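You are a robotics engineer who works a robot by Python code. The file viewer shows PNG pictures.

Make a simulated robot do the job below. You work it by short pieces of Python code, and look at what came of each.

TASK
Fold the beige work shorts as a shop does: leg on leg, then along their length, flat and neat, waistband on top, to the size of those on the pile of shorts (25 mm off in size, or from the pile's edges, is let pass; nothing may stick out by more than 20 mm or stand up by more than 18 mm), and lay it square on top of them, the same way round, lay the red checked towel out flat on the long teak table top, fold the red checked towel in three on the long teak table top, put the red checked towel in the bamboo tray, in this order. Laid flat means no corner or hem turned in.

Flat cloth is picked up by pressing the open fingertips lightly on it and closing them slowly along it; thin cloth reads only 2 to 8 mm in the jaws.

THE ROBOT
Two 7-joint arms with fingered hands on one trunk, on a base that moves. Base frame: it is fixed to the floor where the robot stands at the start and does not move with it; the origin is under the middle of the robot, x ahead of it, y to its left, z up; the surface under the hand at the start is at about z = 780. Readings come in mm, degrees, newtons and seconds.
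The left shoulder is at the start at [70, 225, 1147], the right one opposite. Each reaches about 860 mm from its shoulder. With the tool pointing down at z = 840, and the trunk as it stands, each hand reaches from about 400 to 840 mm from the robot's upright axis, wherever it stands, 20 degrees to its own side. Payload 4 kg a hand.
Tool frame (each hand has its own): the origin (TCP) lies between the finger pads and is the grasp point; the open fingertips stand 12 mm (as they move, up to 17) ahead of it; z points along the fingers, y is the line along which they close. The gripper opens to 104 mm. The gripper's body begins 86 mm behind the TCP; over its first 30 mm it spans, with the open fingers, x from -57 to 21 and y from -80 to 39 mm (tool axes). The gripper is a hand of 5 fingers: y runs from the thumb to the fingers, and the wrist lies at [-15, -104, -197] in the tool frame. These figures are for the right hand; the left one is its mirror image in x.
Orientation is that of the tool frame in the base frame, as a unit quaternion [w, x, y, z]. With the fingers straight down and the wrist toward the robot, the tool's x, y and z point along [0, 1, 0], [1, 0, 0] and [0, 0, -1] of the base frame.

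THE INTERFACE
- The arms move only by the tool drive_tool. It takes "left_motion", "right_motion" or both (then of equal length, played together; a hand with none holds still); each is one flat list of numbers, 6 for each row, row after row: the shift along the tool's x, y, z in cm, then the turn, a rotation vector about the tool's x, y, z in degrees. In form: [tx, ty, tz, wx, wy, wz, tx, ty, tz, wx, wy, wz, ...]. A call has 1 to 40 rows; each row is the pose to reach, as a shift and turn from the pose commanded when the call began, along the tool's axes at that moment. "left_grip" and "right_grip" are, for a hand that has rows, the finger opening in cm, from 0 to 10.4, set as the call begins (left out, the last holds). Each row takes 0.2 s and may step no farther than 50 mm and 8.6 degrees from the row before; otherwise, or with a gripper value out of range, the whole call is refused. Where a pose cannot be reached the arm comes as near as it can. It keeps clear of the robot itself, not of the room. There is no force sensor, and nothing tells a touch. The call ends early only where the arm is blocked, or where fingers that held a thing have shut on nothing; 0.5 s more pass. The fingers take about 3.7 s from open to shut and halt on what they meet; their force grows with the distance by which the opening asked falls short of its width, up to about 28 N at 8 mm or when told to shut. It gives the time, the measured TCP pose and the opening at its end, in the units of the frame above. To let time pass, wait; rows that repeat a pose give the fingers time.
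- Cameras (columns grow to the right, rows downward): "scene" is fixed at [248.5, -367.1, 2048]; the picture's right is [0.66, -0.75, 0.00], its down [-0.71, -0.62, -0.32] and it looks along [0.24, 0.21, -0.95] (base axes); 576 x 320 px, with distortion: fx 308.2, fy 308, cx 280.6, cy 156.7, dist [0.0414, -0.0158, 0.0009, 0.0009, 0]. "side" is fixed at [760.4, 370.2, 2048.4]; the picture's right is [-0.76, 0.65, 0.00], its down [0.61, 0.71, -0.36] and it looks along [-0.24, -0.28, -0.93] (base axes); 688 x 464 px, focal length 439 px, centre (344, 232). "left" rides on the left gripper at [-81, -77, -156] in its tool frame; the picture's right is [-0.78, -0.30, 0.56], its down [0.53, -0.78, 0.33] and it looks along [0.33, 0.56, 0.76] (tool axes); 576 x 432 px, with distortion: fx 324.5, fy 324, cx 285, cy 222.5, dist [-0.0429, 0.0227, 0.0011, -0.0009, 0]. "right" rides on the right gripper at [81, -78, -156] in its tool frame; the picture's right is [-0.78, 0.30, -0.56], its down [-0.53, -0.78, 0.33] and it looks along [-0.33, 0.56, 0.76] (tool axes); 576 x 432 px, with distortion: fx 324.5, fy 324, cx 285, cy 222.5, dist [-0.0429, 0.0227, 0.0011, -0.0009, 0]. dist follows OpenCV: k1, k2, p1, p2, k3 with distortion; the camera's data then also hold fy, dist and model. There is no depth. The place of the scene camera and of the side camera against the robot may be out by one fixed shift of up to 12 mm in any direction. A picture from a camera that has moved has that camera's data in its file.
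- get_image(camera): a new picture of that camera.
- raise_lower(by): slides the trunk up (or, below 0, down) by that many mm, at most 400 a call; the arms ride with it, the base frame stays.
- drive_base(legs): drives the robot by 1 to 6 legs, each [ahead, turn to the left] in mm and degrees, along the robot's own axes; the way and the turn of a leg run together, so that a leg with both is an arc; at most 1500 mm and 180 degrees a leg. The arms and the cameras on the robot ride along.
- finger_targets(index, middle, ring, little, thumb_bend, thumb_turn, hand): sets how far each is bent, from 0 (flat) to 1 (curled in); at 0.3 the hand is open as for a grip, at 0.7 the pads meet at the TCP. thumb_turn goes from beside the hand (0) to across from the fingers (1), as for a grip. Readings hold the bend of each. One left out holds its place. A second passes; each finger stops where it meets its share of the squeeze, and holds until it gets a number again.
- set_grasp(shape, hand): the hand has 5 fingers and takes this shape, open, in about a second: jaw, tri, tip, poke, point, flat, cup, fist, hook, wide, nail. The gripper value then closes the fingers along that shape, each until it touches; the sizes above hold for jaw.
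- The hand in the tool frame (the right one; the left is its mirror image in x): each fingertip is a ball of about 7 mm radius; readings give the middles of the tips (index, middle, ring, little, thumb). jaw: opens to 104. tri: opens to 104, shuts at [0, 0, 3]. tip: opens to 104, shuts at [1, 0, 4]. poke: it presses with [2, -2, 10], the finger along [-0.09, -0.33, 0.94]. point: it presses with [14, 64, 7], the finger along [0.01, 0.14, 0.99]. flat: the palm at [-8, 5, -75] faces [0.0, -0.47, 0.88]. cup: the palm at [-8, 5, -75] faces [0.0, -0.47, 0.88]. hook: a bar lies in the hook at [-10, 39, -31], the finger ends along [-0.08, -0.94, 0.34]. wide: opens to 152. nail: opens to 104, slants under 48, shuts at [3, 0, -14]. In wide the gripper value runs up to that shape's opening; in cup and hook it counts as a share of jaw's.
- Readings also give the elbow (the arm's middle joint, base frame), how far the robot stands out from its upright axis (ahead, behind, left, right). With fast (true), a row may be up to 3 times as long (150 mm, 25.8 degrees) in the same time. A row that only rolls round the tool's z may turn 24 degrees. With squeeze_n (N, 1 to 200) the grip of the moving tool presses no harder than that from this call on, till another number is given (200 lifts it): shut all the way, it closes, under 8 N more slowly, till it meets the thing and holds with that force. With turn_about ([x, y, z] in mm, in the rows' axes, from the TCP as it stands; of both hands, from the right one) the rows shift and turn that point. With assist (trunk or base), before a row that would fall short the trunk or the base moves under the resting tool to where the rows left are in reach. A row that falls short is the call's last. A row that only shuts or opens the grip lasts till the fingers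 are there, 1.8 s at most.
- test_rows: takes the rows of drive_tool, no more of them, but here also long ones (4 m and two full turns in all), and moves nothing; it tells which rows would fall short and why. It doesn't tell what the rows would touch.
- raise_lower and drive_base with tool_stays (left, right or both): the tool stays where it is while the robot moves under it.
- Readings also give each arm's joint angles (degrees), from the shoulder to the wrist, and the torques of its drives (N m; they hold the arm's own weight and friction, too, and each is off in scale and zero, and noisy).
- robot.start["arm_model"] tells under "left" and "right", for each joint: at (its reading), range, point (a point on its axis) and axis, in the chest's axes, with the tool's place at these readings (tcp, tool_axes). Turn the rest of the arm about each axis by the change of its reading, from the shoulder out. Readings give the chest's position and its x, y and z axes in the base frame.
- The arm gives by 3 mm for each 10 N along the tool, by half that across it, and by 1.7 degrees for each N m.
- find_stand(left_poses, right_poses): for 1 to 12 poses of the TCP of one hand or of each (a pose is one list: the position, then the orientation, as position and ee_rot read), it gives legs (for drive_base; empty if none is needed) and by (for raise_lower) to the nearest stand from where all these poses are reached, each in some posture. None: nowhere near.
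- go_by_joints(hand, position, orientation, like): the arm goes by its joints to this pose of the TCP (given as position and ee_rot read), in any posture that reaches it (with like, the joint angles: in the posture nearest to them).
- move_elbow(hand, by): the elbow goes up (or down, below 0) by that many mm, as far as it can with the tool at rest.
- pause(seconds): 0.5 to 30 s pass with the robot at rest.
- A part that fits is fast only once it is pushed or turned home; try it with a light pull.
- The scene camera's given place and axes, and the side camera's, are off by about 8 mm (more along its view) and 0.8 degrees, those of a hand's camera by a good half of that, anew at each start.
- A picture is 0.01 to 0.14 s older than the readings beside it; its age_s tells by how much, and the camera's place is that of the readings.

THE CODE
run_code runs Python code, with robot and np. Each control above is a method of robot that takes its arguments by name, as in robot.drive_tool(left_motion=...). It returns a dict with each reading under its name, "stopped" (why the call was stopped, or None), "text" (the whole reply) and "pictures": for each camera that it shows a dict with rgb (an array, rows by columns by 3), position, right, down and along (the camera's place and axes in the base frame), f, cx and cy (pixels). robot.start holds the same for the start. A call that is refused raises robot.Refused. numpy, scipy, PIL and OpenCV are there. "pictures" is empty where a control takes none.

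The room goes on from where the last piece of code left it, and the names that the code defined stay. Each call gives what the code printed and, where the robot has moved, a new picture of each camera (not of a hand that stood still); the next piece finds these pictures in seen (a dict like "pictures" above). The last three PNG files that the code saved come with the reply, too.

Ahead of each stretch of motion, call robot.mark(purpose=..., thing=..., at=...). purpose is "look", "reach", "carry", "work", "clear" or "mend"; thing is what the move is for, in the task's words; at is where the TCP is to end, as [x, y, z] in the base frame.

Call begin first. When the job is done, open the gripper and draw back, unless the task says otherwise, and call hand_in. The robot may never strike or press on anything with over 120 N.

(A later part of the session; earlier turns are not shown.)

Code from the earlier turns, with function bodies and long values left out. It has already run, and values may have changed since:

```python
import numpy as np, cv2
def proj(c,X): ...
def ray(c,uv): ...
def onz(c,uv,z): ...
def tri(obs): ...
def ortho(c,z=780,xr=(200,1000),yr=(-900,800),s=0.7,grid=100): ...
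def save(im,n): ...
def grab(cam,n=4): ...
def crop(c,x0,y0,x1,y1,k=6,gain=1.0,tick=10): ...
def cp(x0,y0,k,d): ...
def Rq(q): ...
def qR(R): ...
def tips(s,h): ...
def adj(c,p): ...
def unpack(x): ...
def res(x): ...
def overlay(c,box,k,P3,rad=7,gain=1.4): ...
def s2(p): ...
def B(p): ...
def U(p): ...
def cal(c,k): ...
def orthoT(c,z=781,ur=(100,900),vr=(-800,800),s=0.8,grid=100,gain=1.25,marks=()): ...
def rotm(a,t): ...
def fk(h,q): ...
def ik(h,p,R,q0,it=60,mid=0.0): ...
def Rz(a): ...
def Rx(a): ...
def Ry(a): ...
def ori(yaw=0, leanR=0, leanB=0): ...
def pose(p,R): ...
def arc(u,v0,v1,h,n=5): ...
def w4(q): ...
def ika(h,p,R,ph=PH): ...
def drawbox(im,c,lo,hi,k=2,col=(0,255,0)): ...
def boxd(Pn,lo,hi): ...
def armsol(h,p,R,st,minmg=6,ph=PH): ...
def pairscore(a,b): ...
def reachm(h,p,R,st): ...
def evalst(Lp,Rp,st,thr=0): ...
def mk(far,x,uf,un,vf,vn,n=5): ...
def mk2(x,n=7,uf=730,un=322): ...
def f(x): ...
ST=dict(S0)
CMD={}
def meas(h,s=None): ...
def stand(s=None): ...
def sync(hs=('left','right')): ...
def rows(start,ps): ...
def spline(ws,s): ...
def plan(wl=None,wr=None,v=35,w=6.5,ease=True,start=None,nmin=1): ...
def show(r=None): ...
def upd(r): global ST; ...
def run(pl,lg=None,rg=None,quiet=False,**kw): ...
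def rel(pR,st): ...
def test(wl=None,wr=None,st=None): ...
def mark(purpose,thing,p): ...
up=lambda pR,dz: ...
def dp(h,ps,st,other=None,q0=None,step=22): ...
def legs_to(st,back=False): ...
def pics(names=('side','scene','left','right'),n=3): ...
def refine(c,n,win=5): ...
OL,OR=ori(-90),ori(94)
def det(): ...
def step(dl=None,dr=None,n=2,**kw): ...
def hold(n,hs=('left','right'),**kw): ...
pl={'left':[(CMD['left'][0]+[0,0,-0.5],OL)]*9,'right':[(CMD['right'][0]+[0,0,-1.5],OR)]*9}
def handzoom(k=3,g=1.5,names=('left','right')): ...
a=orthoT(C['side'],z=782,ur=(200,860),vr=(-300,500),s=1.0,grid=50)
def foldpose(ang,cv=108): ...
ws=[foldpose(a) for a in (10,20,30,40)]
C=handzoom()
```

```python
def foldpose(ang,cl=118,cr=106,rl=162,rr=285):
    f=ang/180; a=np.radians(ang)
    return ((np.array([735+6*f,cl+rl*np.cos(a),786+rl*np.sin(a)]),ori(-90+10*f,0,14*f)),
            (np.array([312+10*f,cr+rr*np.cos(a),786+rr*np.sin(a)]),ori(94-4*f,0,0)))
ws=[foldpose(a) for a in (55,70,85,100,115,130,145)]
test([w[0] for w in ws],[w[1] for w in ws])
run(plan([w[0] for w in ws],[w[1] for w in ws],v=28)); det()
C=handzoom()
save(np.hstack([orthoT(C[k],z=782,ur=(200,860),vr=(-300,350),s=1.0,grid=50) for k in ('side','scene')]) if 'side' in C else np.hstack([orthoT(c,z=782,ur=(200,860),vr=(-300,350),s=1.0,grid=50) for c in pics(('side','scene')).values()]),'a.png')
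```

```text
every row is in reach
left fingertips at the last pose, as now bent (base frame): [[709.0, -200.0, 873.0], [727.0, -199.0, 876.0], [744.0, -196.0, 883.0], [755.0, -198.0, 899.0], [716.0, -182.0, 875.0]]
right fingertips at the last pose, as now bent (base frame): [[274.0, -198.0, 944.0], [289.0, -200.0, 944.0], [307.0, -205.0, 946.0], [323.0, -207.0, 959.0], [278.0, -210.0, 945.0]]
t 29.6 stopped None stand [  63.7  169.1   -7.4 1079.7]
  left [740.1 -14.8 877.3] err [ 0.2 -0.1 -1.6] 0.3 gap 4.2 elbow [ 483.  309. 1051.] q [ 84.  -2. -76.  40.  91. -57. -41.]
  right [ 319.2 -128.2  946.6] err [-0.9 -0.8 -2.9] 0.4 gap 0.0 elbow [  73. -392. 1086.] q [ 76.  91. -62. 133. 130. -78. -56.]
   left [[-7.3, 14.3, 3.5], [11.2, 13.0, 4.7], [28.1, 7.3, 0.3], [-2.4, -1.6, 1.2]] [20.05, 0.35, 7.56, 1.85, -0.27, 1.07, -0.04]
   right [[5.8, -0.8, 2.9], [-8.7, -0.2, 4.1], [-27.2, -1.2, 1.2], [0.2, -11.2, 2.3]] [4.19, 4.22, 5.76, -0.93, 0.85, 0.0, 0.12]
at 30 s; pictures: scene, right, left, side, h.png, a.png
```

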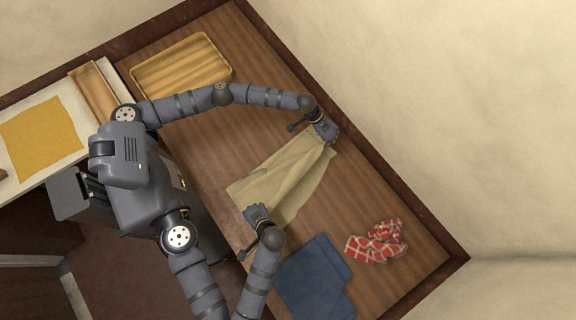

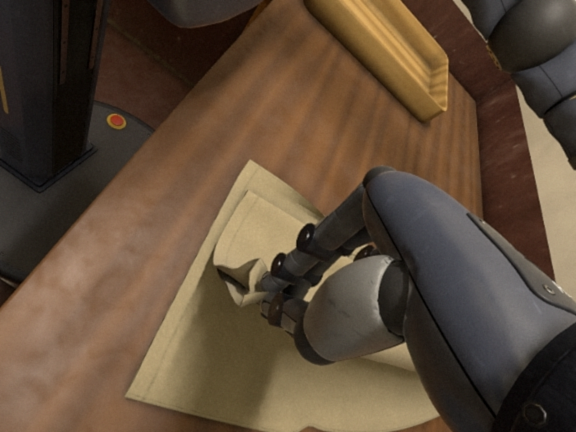

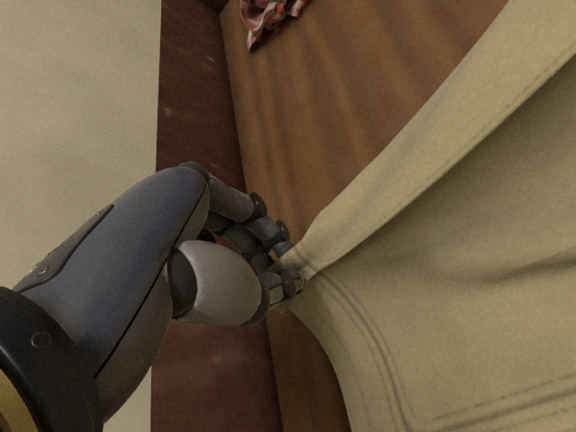

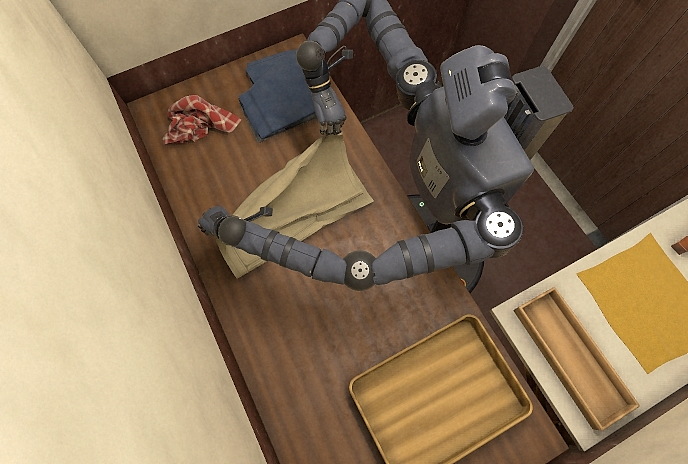

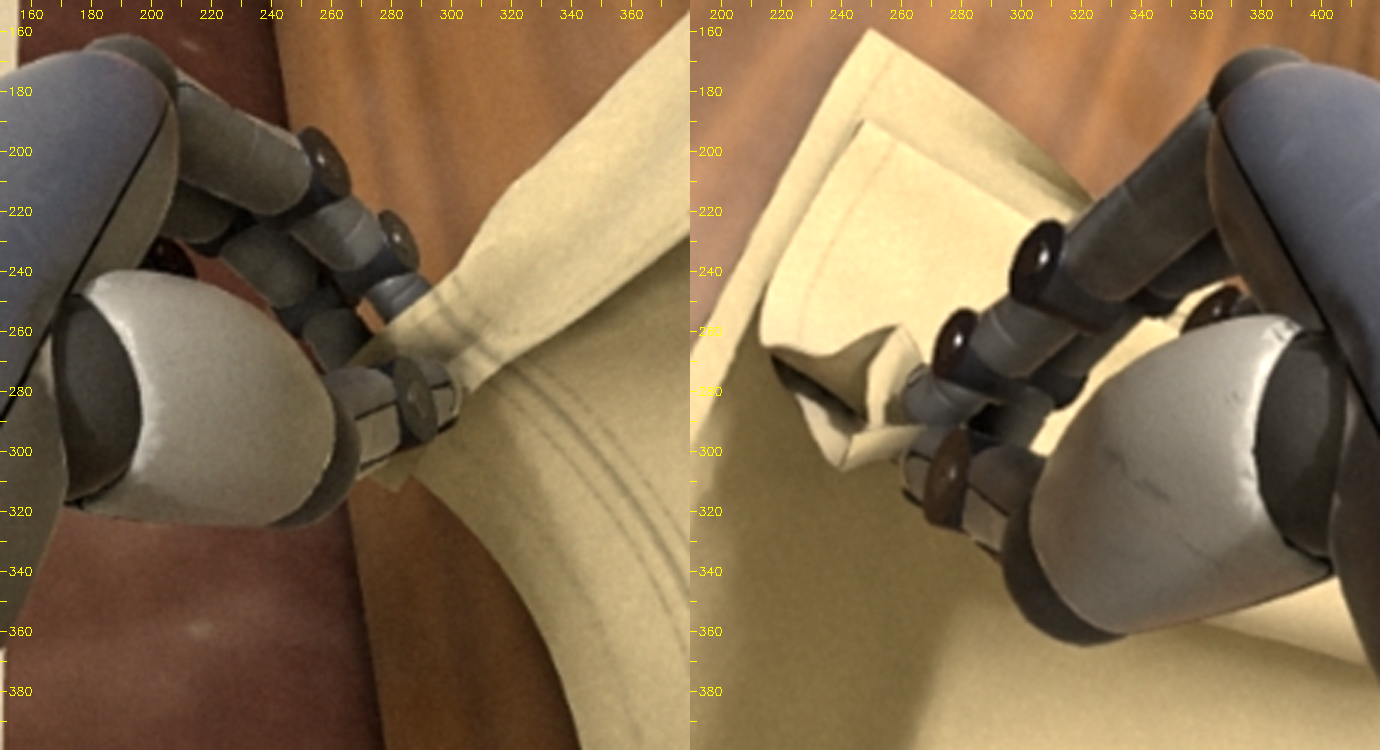

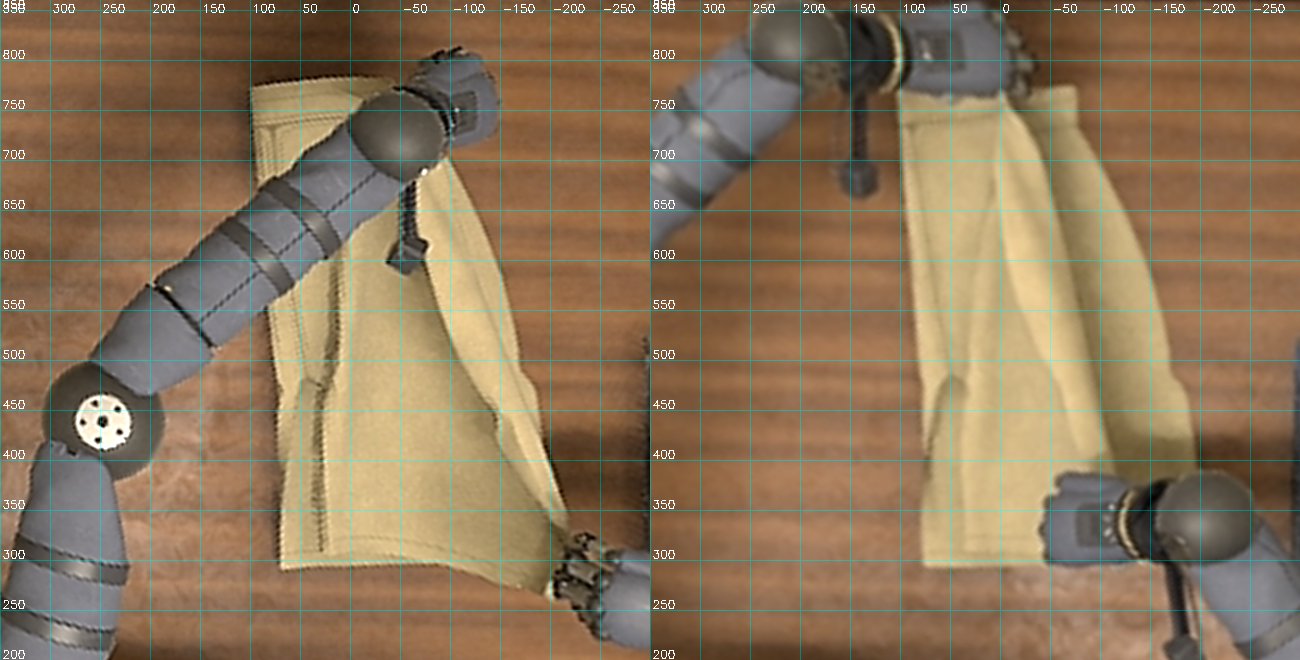

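```python
mark('mend','beige work shorts',[738,126,926])
wl=[(np.array([739,50,910.]),ori(-84,0,9)),(np.array([738,128,926.]),ori(-86,0,6))]
wr=[(np.array([319,-15,1012.]),ori(91)),(np.array([318,116,1050.]),ori(92))]
test(wl,wr)
run(plan(wl,wr,v=28)); det()
def both(C,z=782,ur=(200,860),vr=(-300,350),s=1.0,grid=50,name='a.png',marks=(),gain=1.25,names=('side','scene')):
    save(np.hstack([orthoT(C[k],z=z,ur=ur,vr=vr,s=s,grid=grid,marks=marks,gain=gain) for k in names]),name)
C=pics(); both(C)
```

```text
every row is in reach
left fingertips at the last pose, as now bent (base frame): [[739.0, -60.0, 920.0], [757.0, -61.0, 922.0], [774.0, -58.0, 928.0], [786.0, -62.0, 942.0], [747.0, -44.0, 922.0]]
right fingertips at the last pose, as now bent (base frame): [[329.0, 39.0, 1046.0], [344.0, 37.0, 1045.0], [362.0, 32.0, 1048.0], [378.0, 31.0, 1061.0], [333.0, 28.0, 1047.0]]
t 32.7 stopped None stand [  63.8  169.    -7.4 1080.7]
  left [738.7 128.1 924.6] err [ 0.7  0.1 -1.4] 0.3 gap 4.2 elbow [ 489.  427. 1062.] q [ 86.  18. -71.  56.  98. -71. -46.]
  right [ 317.4  114.9 1048.6] err [-0.6 -1.1 -1.4] 0.5 gap 0.0 elbow [ 340. -285. 1149.] q [103.  38. -65. 133. 120. -69.   2.]
   left [[-7.3, 14.3, 3.5], [11.2, 13.0, 4.7], [28.1, 7.3, 0.3], [-2.4, -1.6, 1.2]] [20.05, -0.11, 8.74, 2.35, 0.17, 0.71, -0.02]
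   right [[5.8, -0.8, 2.9], [-8.4, 0.3, 3.4], [-27.2, -1.2, 1.2], [0.2, -11.2, 2.3]] [8.48, 0.0, 5.91, -3.46, 0.17, 1.07, 0.08]
at 35 s; pictures: scene, right, left, side, a.png
```

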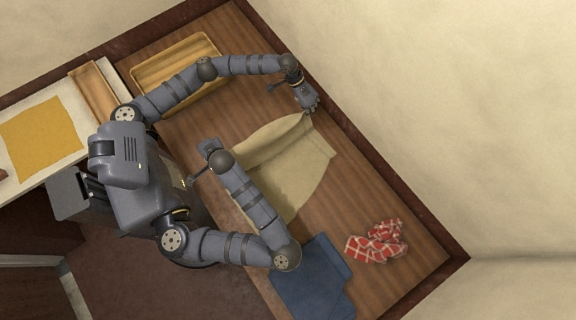

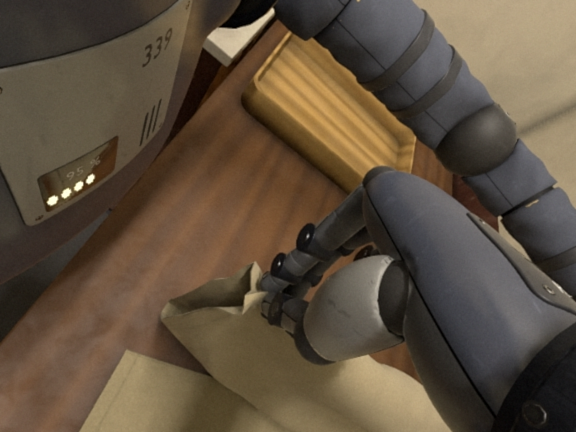

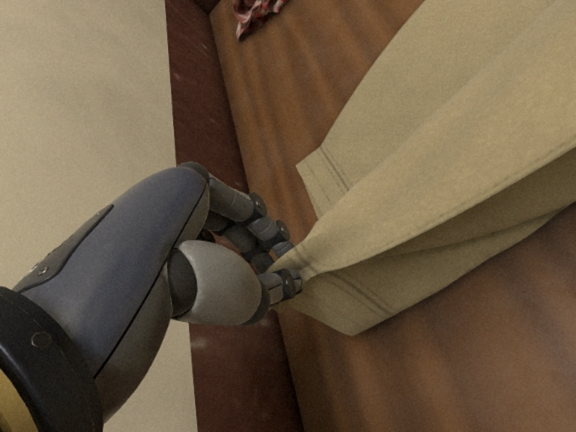

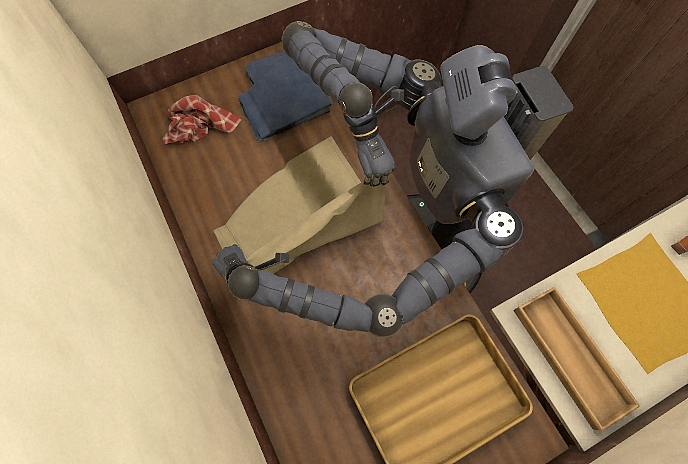

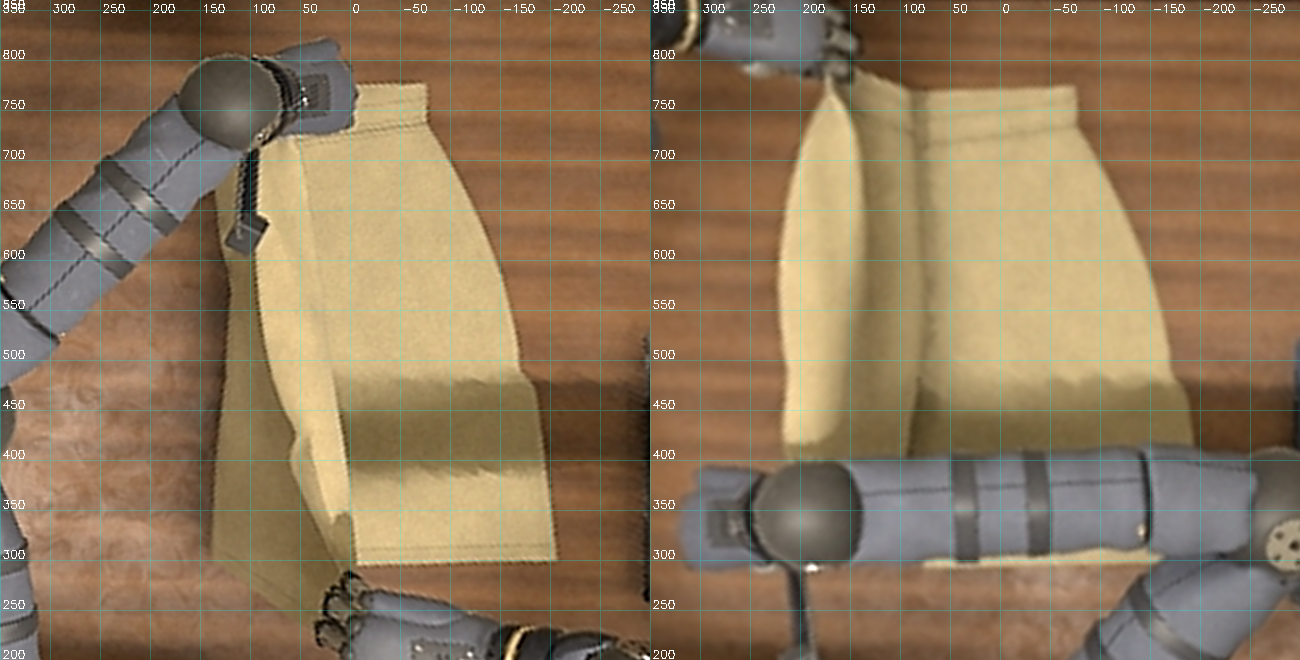

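```python
save(crop(C['left'],260,100,576,400,4,1.5),'a.png')
save(crop(C['right'],60,230,460,432,3,1.5),'b.png')
save(np.hstack([crop(C['scene'],215,95,345,255,5,1.3),crop(C['side'],240,130,400,290,5,1.3)]),'c.png')
print(U(onz(C['left'],[(352,336),(450,285),(560,212),(297,165)],784)))
print(U(onz(C['right'],[(127,351),(205,374)],783)))
X,e=tri([(C['right'],(162,318)),(C['side'],(381,221))]); print(U(X),e)
```

```text
[[777.9 144.8 784. ]
 [678.6 137.9 784. ]
 [587.6 122.3 784. ]
 [772.5 -72.4 784. ]]
[[292.2  74.3 783. ]
 [388.4  87.8 783. ]]
[305.6 131.  764.8] [7.1, 7.1]
at 35 s; pictures: a.png, b.png, c.png
```

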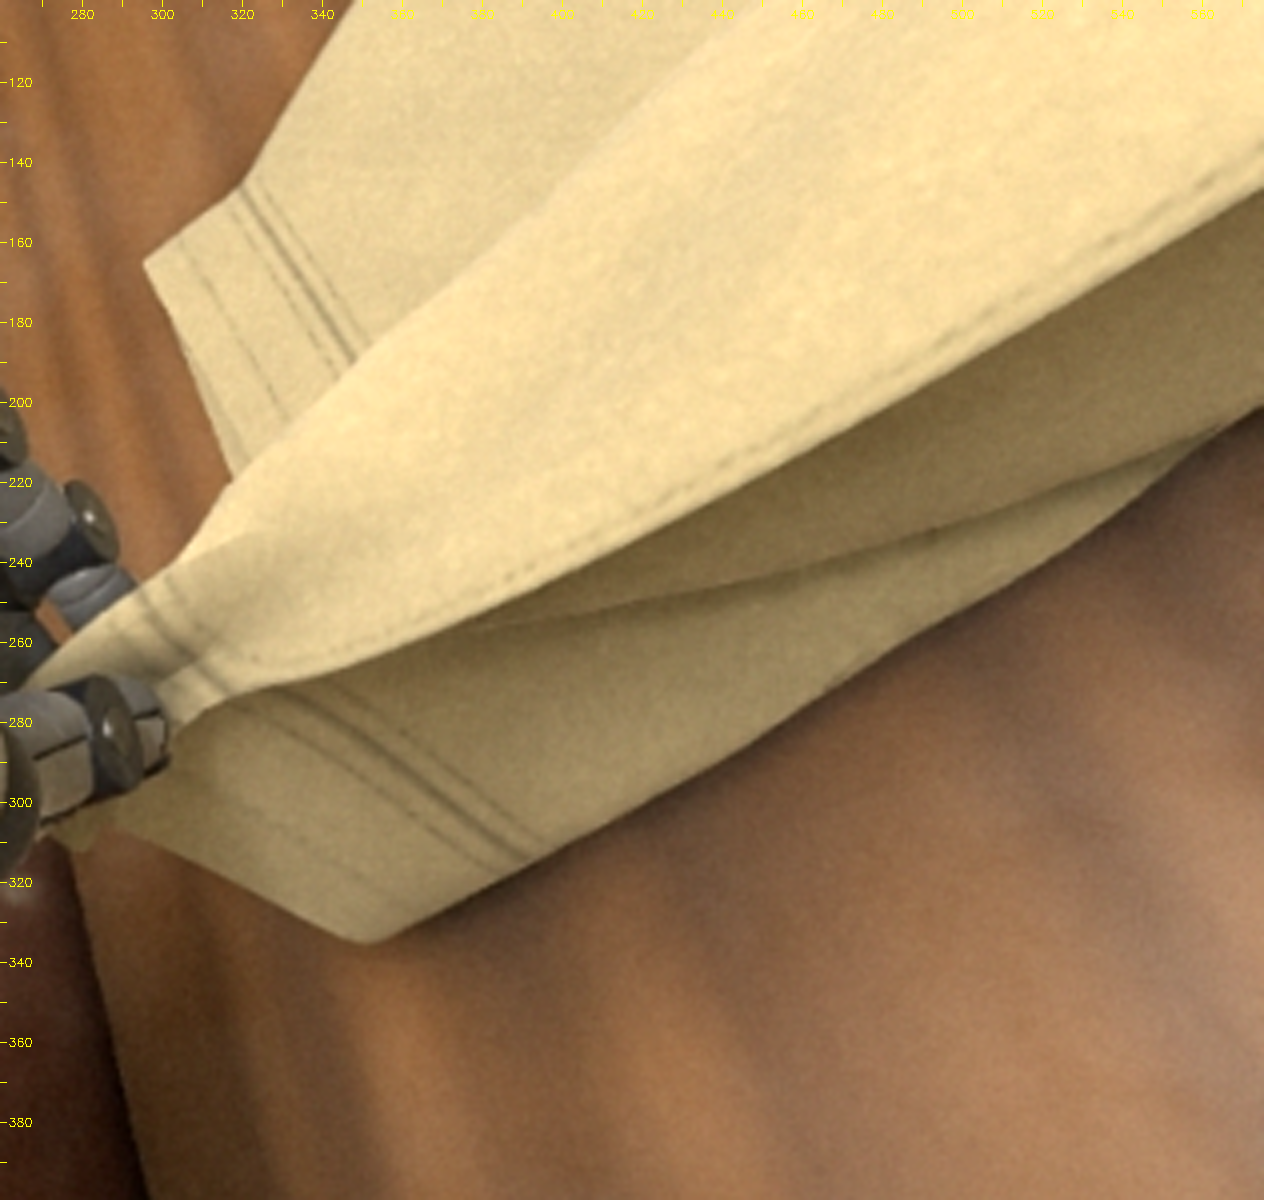

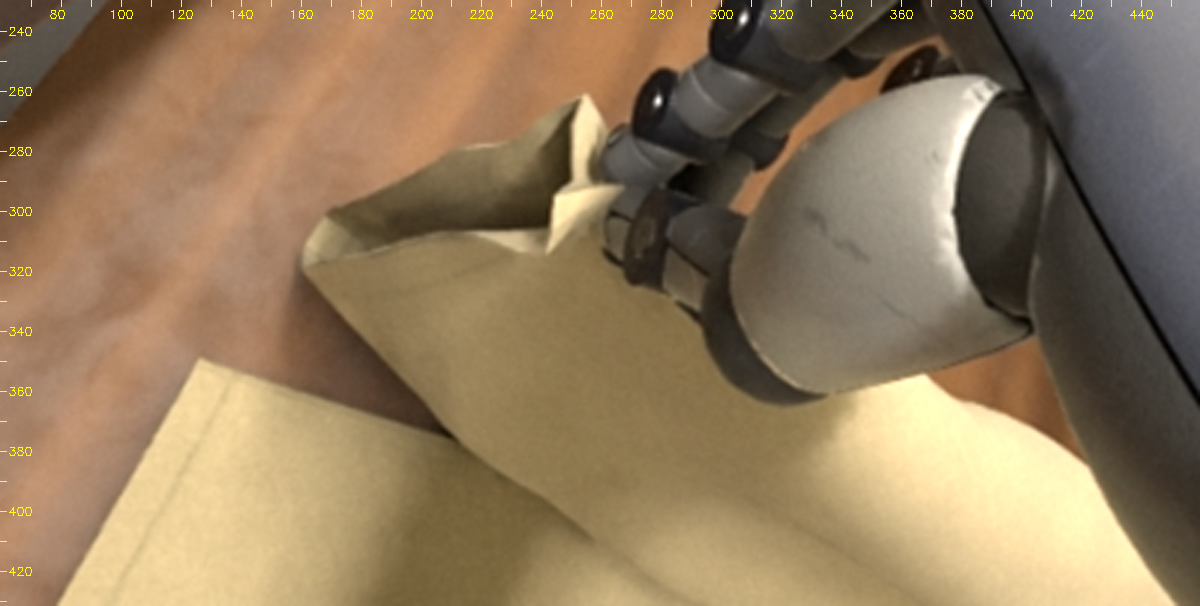

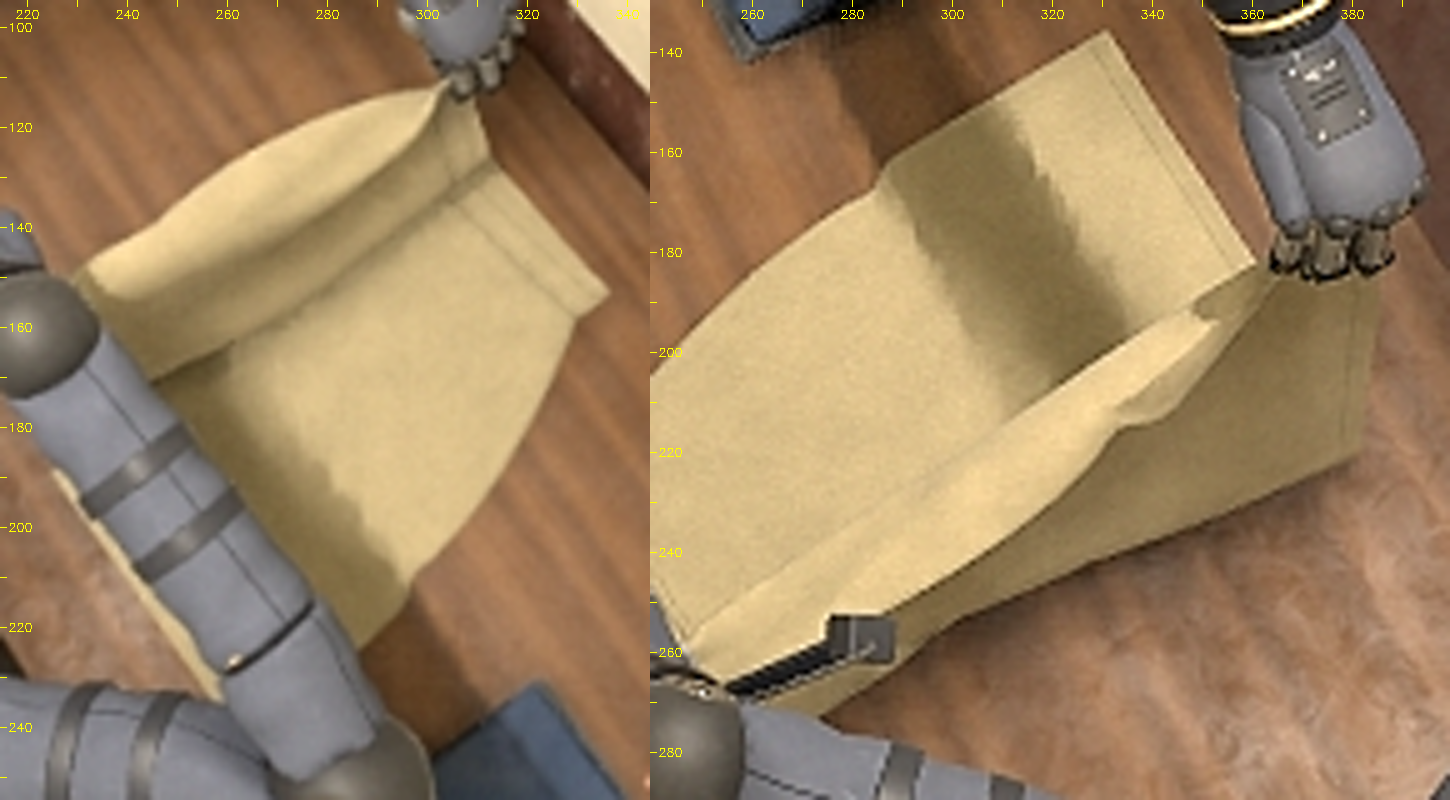

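```python
wl=[(np.array([738,180,915.]),ori(-88,0,4)),(np.array([738,230,885.]),ori(-90,0,2))]
wr=[(np.array([318,205,1035.]),ori(92)),(np.array([318,292,986.]),ori(93))]
test(wl,wr)
run(plan(wl,wr,v=25)); det()
C=pics(); both(C,vr=(-250,400))
```

```text
every row is in reach
left fingertips at the last pose, as now bent (base frame): [[761.0, 40.0, 879.0], [779.0, 38.0, 880.0], [797.0, 39.0, 884.0], [810.0, 34.0, 898.0], [770.0, 56.0, 881.0]]
right fingertips at the last pose, as now bent (base frame): [[370.0, 210.0, 983.0], [385.0, 209.0, 983.0], [403.0, 204.0, 985.0], [419.0, 203.0, 998.0], [374.0, 199.0, 984.0]]
t 37.2 stopped None stand [  63.8  169.1   -7.4 1080. ]
  left [738.7 229.7 883.7] err [ 0.7 -0.3 -1.3] 0.3 gap 4.2 elbow [ 475.  481. 1040.] q [ 81.  28. -70.  55. 104. -77. -60.]
  right [318.5 291.1 985.3] err [ 0.5 -0.9 -0.7] 0.5 gap 0.0 elbow [ 417. -114. 1173.] q [106.   5. -82. 119.  98. -55.  19.]
   left [[-7.3, 14.3, 3.5], [11.2, 13.0, 4.7], [28.1, 7.3, 0.3], [-2.4, -1.6, 1.2]] [19.2, 0.27, 9.44, 2.14, 0.48, 0.47, 0.0]
   right [[5.8, -0.8, 2.9], [-8.4, 0.3, 3.4], [-27.2, -1.2, 1.2], [0.2, -11.2, 2.3]] [9.57, 3.16, 7.42, -2.28, -0.19, 1.12, 0.14]
at 38 s; pictures: scene, right, left, side, a.png
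```

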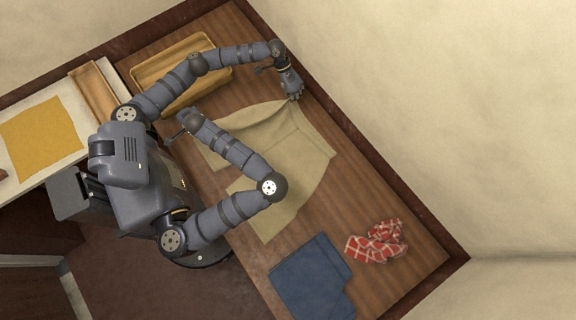

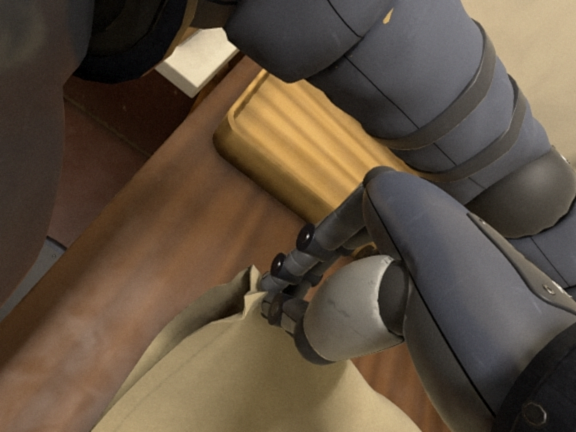

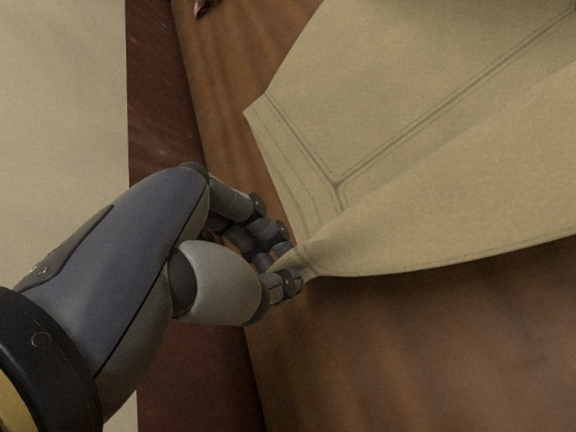

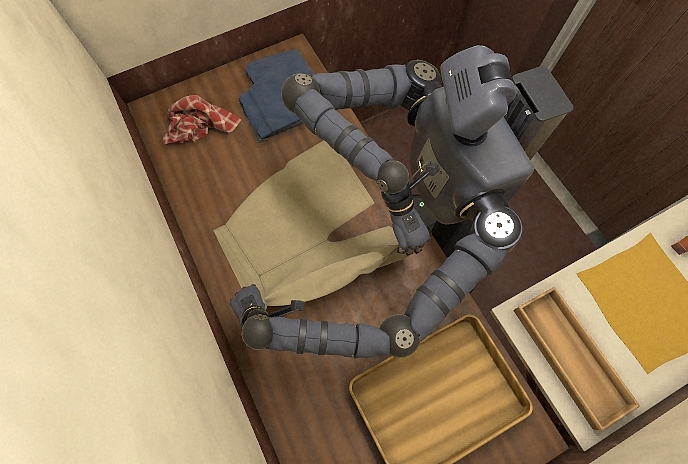

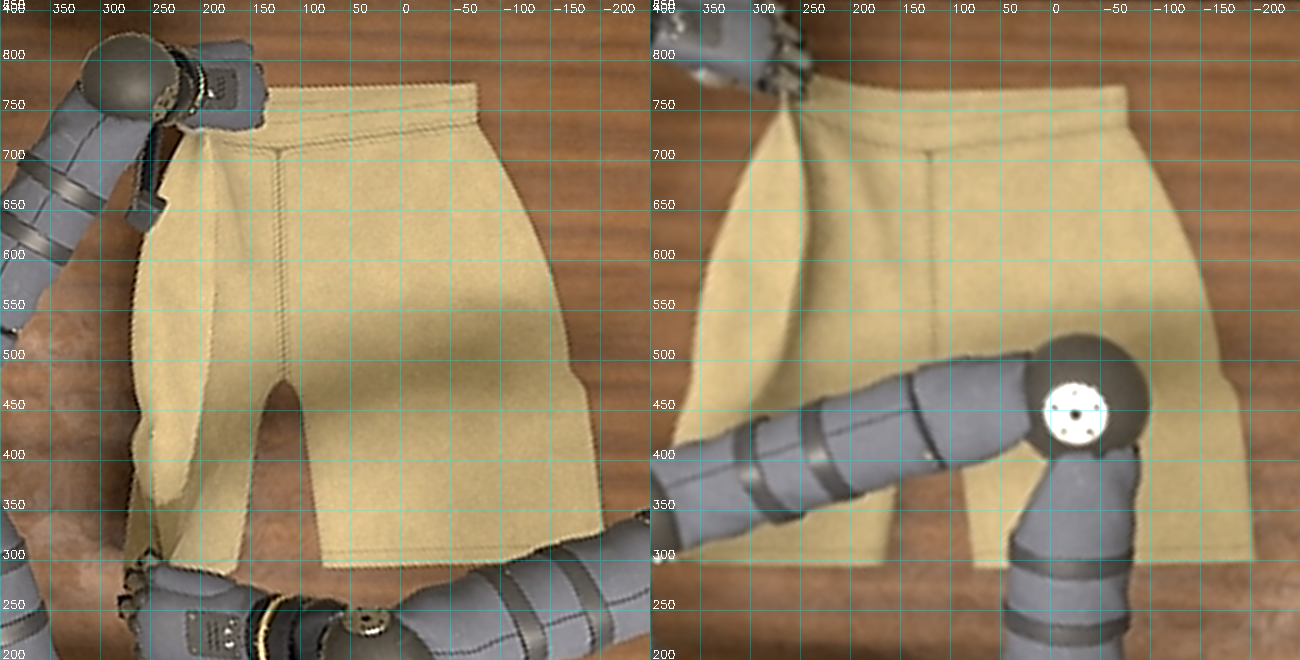

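```python
mark('work','beige work shorts',[742,-15,800])
wl=[(np.array([738,178,908.]),ori(-89,0,3)),(np.array([739,122,916.]),ori(-87,0,5)),(np.array([740,70,880.]),ori(-85,0,8)),(np.array([741,15,828.]),ori(-84,0,10))]
wr=[(np.array([318,205,1030.]),ori(92)),(np.array([319,111,1046.]),ori(91)),(np.array([321,8,962.]),ori(91)),(np.array([323,-95,858.]),ori(91))]
test(wl,wr)
run(plan(wl,wr,v=28)); det()
C=pics(); both(C,vr=(-300,350))
```

```text
every row is in reach
left fingertips at the last pose, as now bent (base frame): [[717.0, -171.0, 822.0], [735.0, -171.0, 825.0], [751.0, -168.0, 832.0], [762.0, -171.0, 847.0], [723.0, -154.0, 824.0]]
right fingertips at the last pose, as now bent (base frame): [[285.0, -166.0, 852.0], [300.0, -168.0, 852.0], [317.0, -173.0, 854.0], [333.0, -175.0, 867.0], [288.0, -177.0, 853.0]]
t 41.7 stopped None stand [  63.7  169.1   -7.4 1081. ]
  left [741.4  15.  826.3] err [ 0.4 -0.  -1.7] 0.1 gap 4.2 elbow [ 483.  331. 1020.] q [ 79.   2. -75.  42.  90. -56. -47.]
  right [321.5 -95.4 855. ] err [-1.5 -0.4 -3. ] 0.5 gap 0.0 elbow [  95. -394. 1073.] q [ 67.  87. -73. 137. 116. -63. -57.]
   left [[-7.3, 14.3, 3.5], [11.2, 13.0, 4.7], [28.1, 7.3, 0.3], [-2.4, -1.6, 1.2]] [20.59, -0.41, 7.72, 3.13, 0.13, 0.95, 0.02]
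   right [[5.8, -0.8, 2.9], [-8.4, 0.3, 3.4], [-27.2, -1.2, 1.2], [0.2, -11.2, 2.3]] [4.35, 5.51, 5.43, 1.29, 0.6, 0.31, 0.08]
at 42 s; pictures: scene, right, left, side, a.png
```

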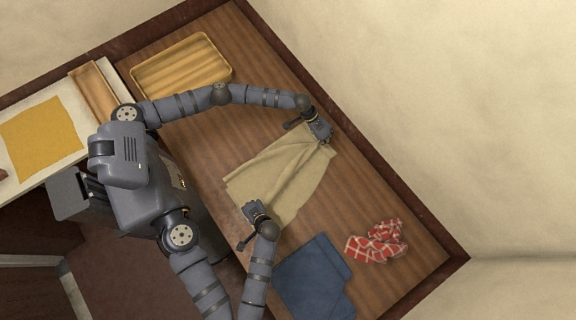

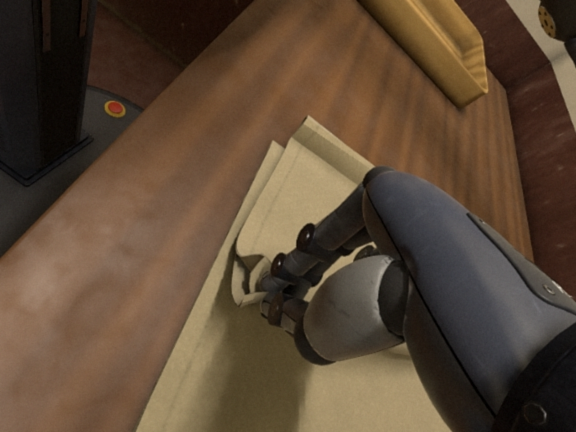

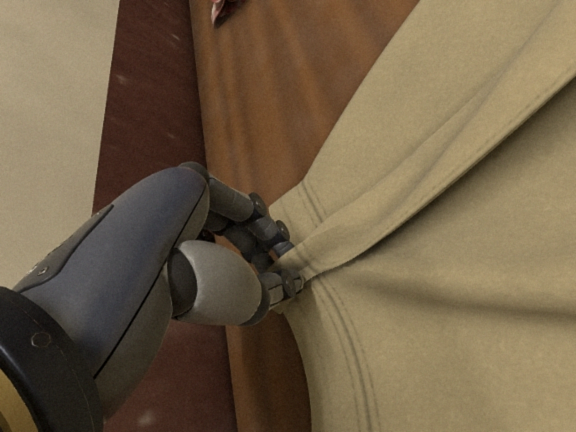

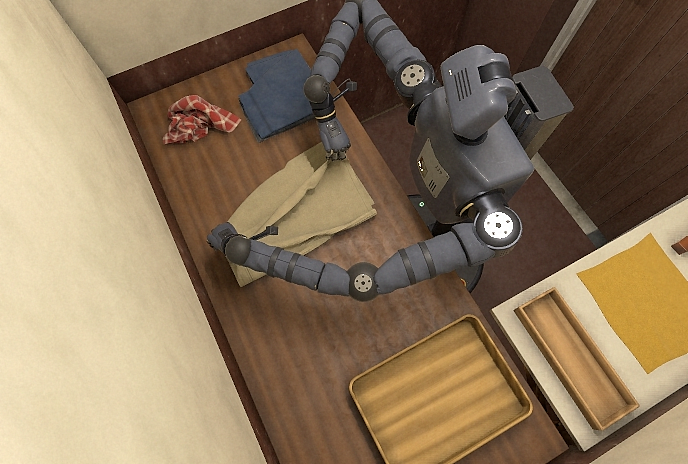

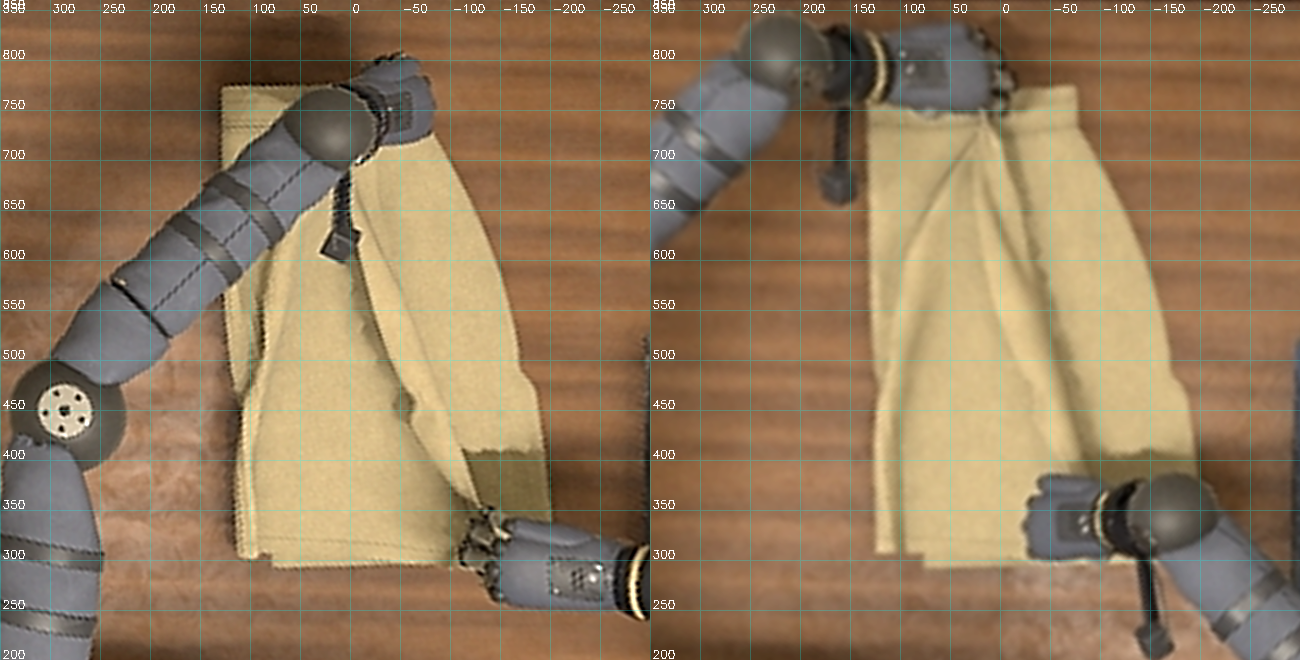

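```python
wl=[(np.array([741,-4,812.]),ori(-84,0,10)),(np.array([741,-20,803.]),ori(-84,0,10))]
wr=[(np.array([319,-132,825.]),ori(91)),(np.array([316,-160,806.]),ori(91))]
test(wl,wr)
run(plan(wl,wr,v=16)); det()
C=pics(); both(C,vr=(-300,350)); save(np.hstack([crop(C['left'],200,100,500,432,2,1.4),crop(C['right'],100,80,420,412,2,1.4)]),'b.png')
```

```text
every row is in reach
left fingertips at the last pose, as now bent (base frame): [[709.0, -205.0, 797.0], [726.0, -205.0, 800.0], [743.0, -202.0, 807.0], [754.0, -205.0, 822.0], [715.0, -189.0, 799.0]]
right fingertips at the last pose, as now bent (base frame): [[263.0, -227.0, 800.0], [278.0, -230.0, 800.0], [295.0, -235.0, 802.0], [311.0, -236.0, 815.0], [266.0, -238.0, 801.0]]
t 43.7 stopped None stand [  63.5  169.2   -7.4 1080.3]
  left [740.6 -20.7 803.2] err [-0.4 -0.7  0.2] 0.2 gap 4.2 elbow [ 471.  281. 1023.] q [ 79.  -7. -79.  28.  97. -53. -53.]
  right [ 314.7 -158.8  803.5] err [-1.3  1.2 -2.5] 0.6 gap 0.0 elbow [  60. -391. 1085.] q [ 60.  94. -79. 128. 118. -61. -77.]
   left [[-7.3, 14.3, 3.5], [11.2, 13.0, 4.7], [28.1, 7.3, 0.3], [-2.4, -1.6, 1.2]] [20.35, -0.21, 5.86, 1.57, -0.24, 1.05, -0.12]
   right [[5.8, -0.8, 2.9], [-9.3, 0.0, 3.9], [-27.2, -1.2, 1.2], [0.2, -11.2, 2.3]] [2.8, 10.78, 4.49, 1.67, 0.62, -0.8, 0.17]
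at 44 s; pictures: scene, right, left, side, a.png, b.png
```

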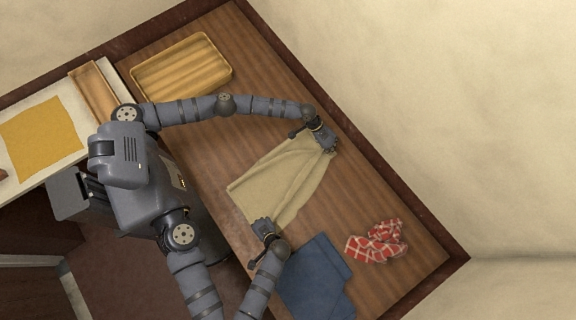

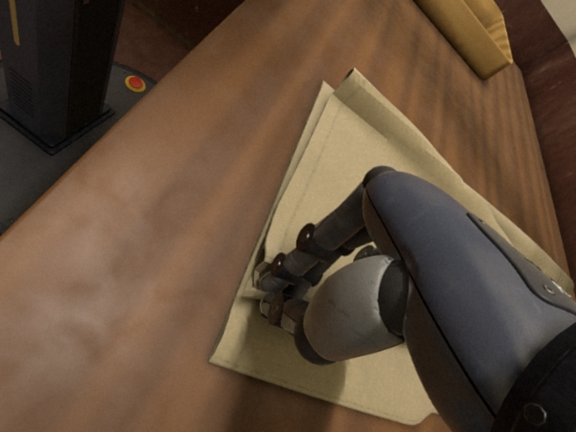

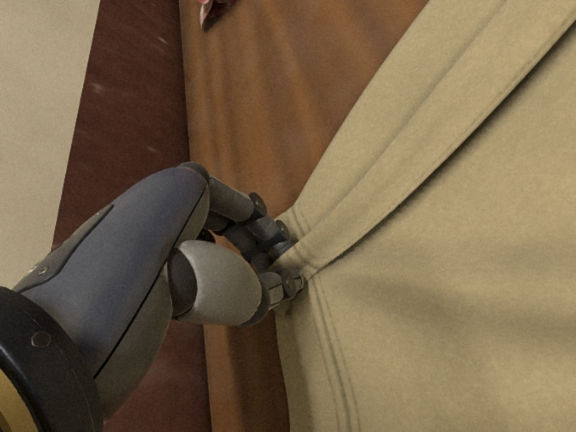

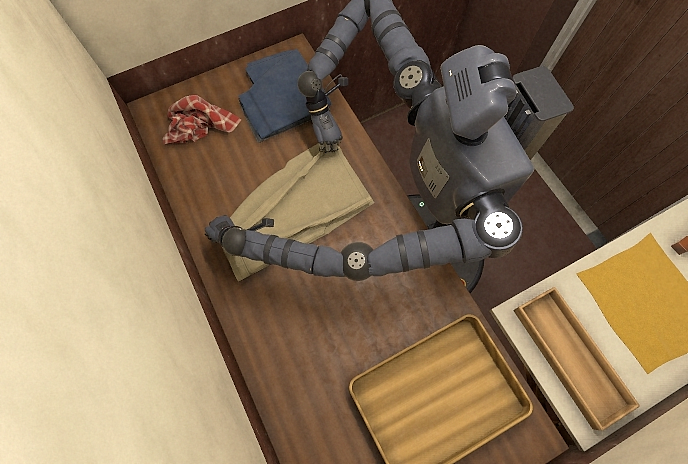

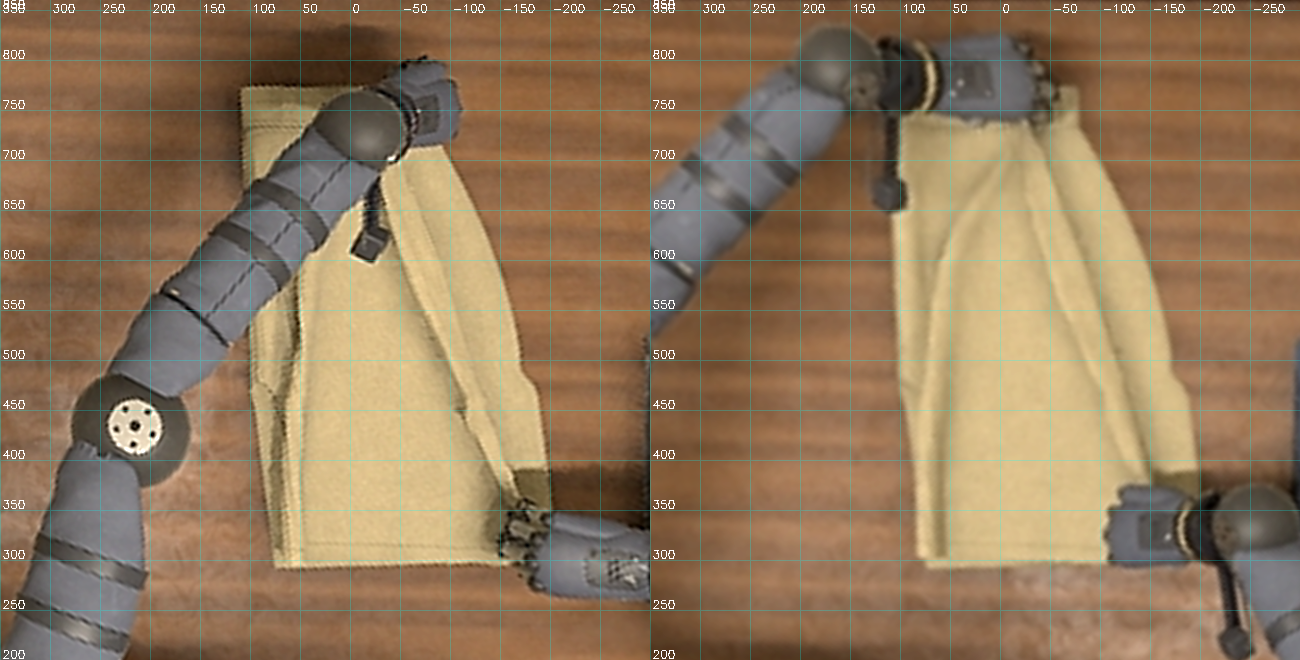

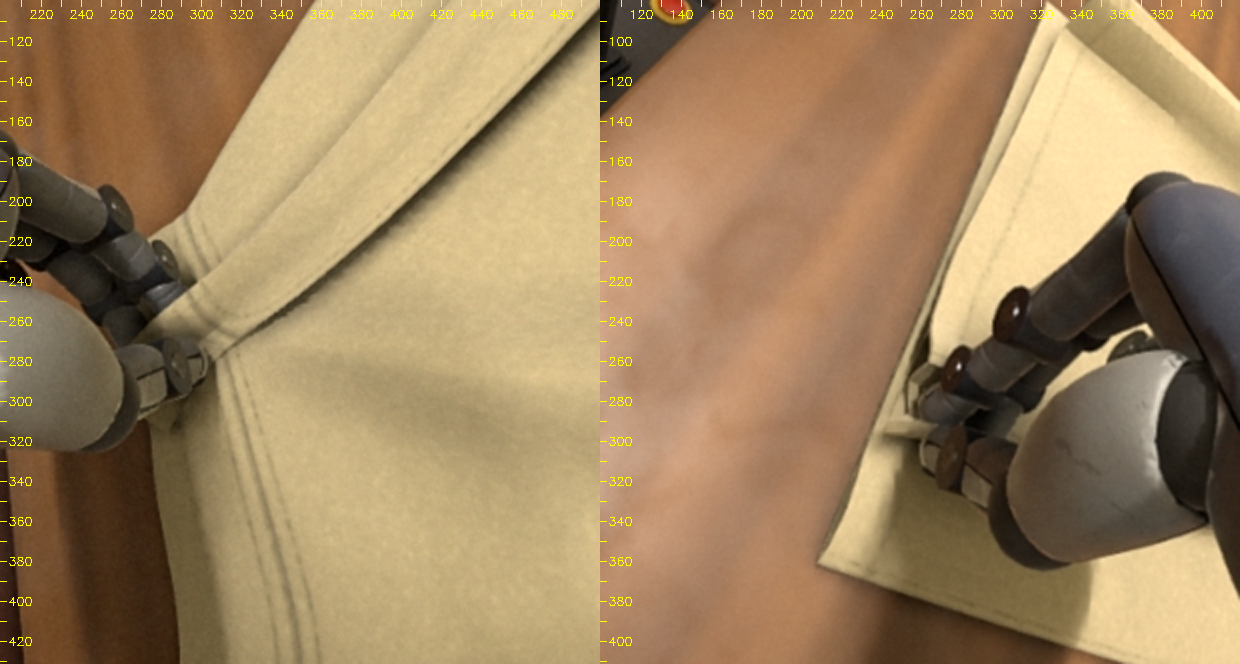

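```python
mark('clear','beige work shorts',[741,-85,850])
wl=[(np.array([741,-34,802.]),ori(-82,0,13)),(np.array([741,-50,800.]),ori(-80,0,16))]
wr=[(np.array([316,-174,804.]),ori(91)),(np.array([316,-190,802.]),ori(91))]
wl2=[(np.array([740,-85,800.]),ori(-76,0,22)),(np.array([730,-100,850.]),ori(-70,0,24))]
wr2=[(np.array([316,-222,802.]),ori(91)),(np.array([322,-238,850.]),ori(88))]
test(wl+wl2,wr+wr2)
run(plan(wl,wr,v=6,ease=False),lg=30,rg=30); det()
C=pics(); both(C,vr=(-300,350)); save(np.hstack([crop(C['left'],200,100,500,432,2,1.4),crop(C['right'],100,80,420,412,2,1.4)]),'b.png')
```

```text
every row is in reach
left fingertips at the last pose, as now bent (base frame): [[684.0, -282.0, 844.0], [700.0, -278.0, 851.0], [714.0, -270.0, 861.0], [722.0, -269.0, 878.0], [686.0, -264.0, 846.0]]
right fingertips at the last pose, as now bent (base frame): [[250.0, -305.0, 843.0], [265.0, -308.0, 842.0], [282.0, -313.0, 845.0], [298.0, -316.0, 858.0], [253.0, -316.0, 844.0]]
t 45.5 stopped None stand [  63.6  169.1   -7.4 1080.3]
  left [741.4 -51.1 799. ] err [ 0.4 -1.1 -1. ] 0.1 gap 23.5 elbow [ 468.  276. 1018.] q [ 79.  -8. -84.  34.  89. -44. -42.]
  right [ 314.2 -189.2  799.4] err [-1.8  0.8 -2.6] 0.7 gap 32.1 elbow [  51. -389. 1091.] q [ 60.  96. -79. 124. 121. -63. -84.]
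   left [[-6.1, 15.8, 1.9], [11.7, 17.6, 3.5], [27.8, 16.7, -0.9], [0.5, -6.8, -1.1]] [19.38, -1.69, 6.97, 1.71, 0.19, 0.71, -0.08]
   right [[5.6, 22.4, 3.7], [-11.0, 21.7, 4.7], [-28.2, 21.8, 1.0], [-0.3, -23.0, 2.6]] [3.96, 9.01, 5.83, 1.66, 0.58, 0.11, 0.1]
at 46 s; pictures: scene, right, left, side, a.png, b.png
```

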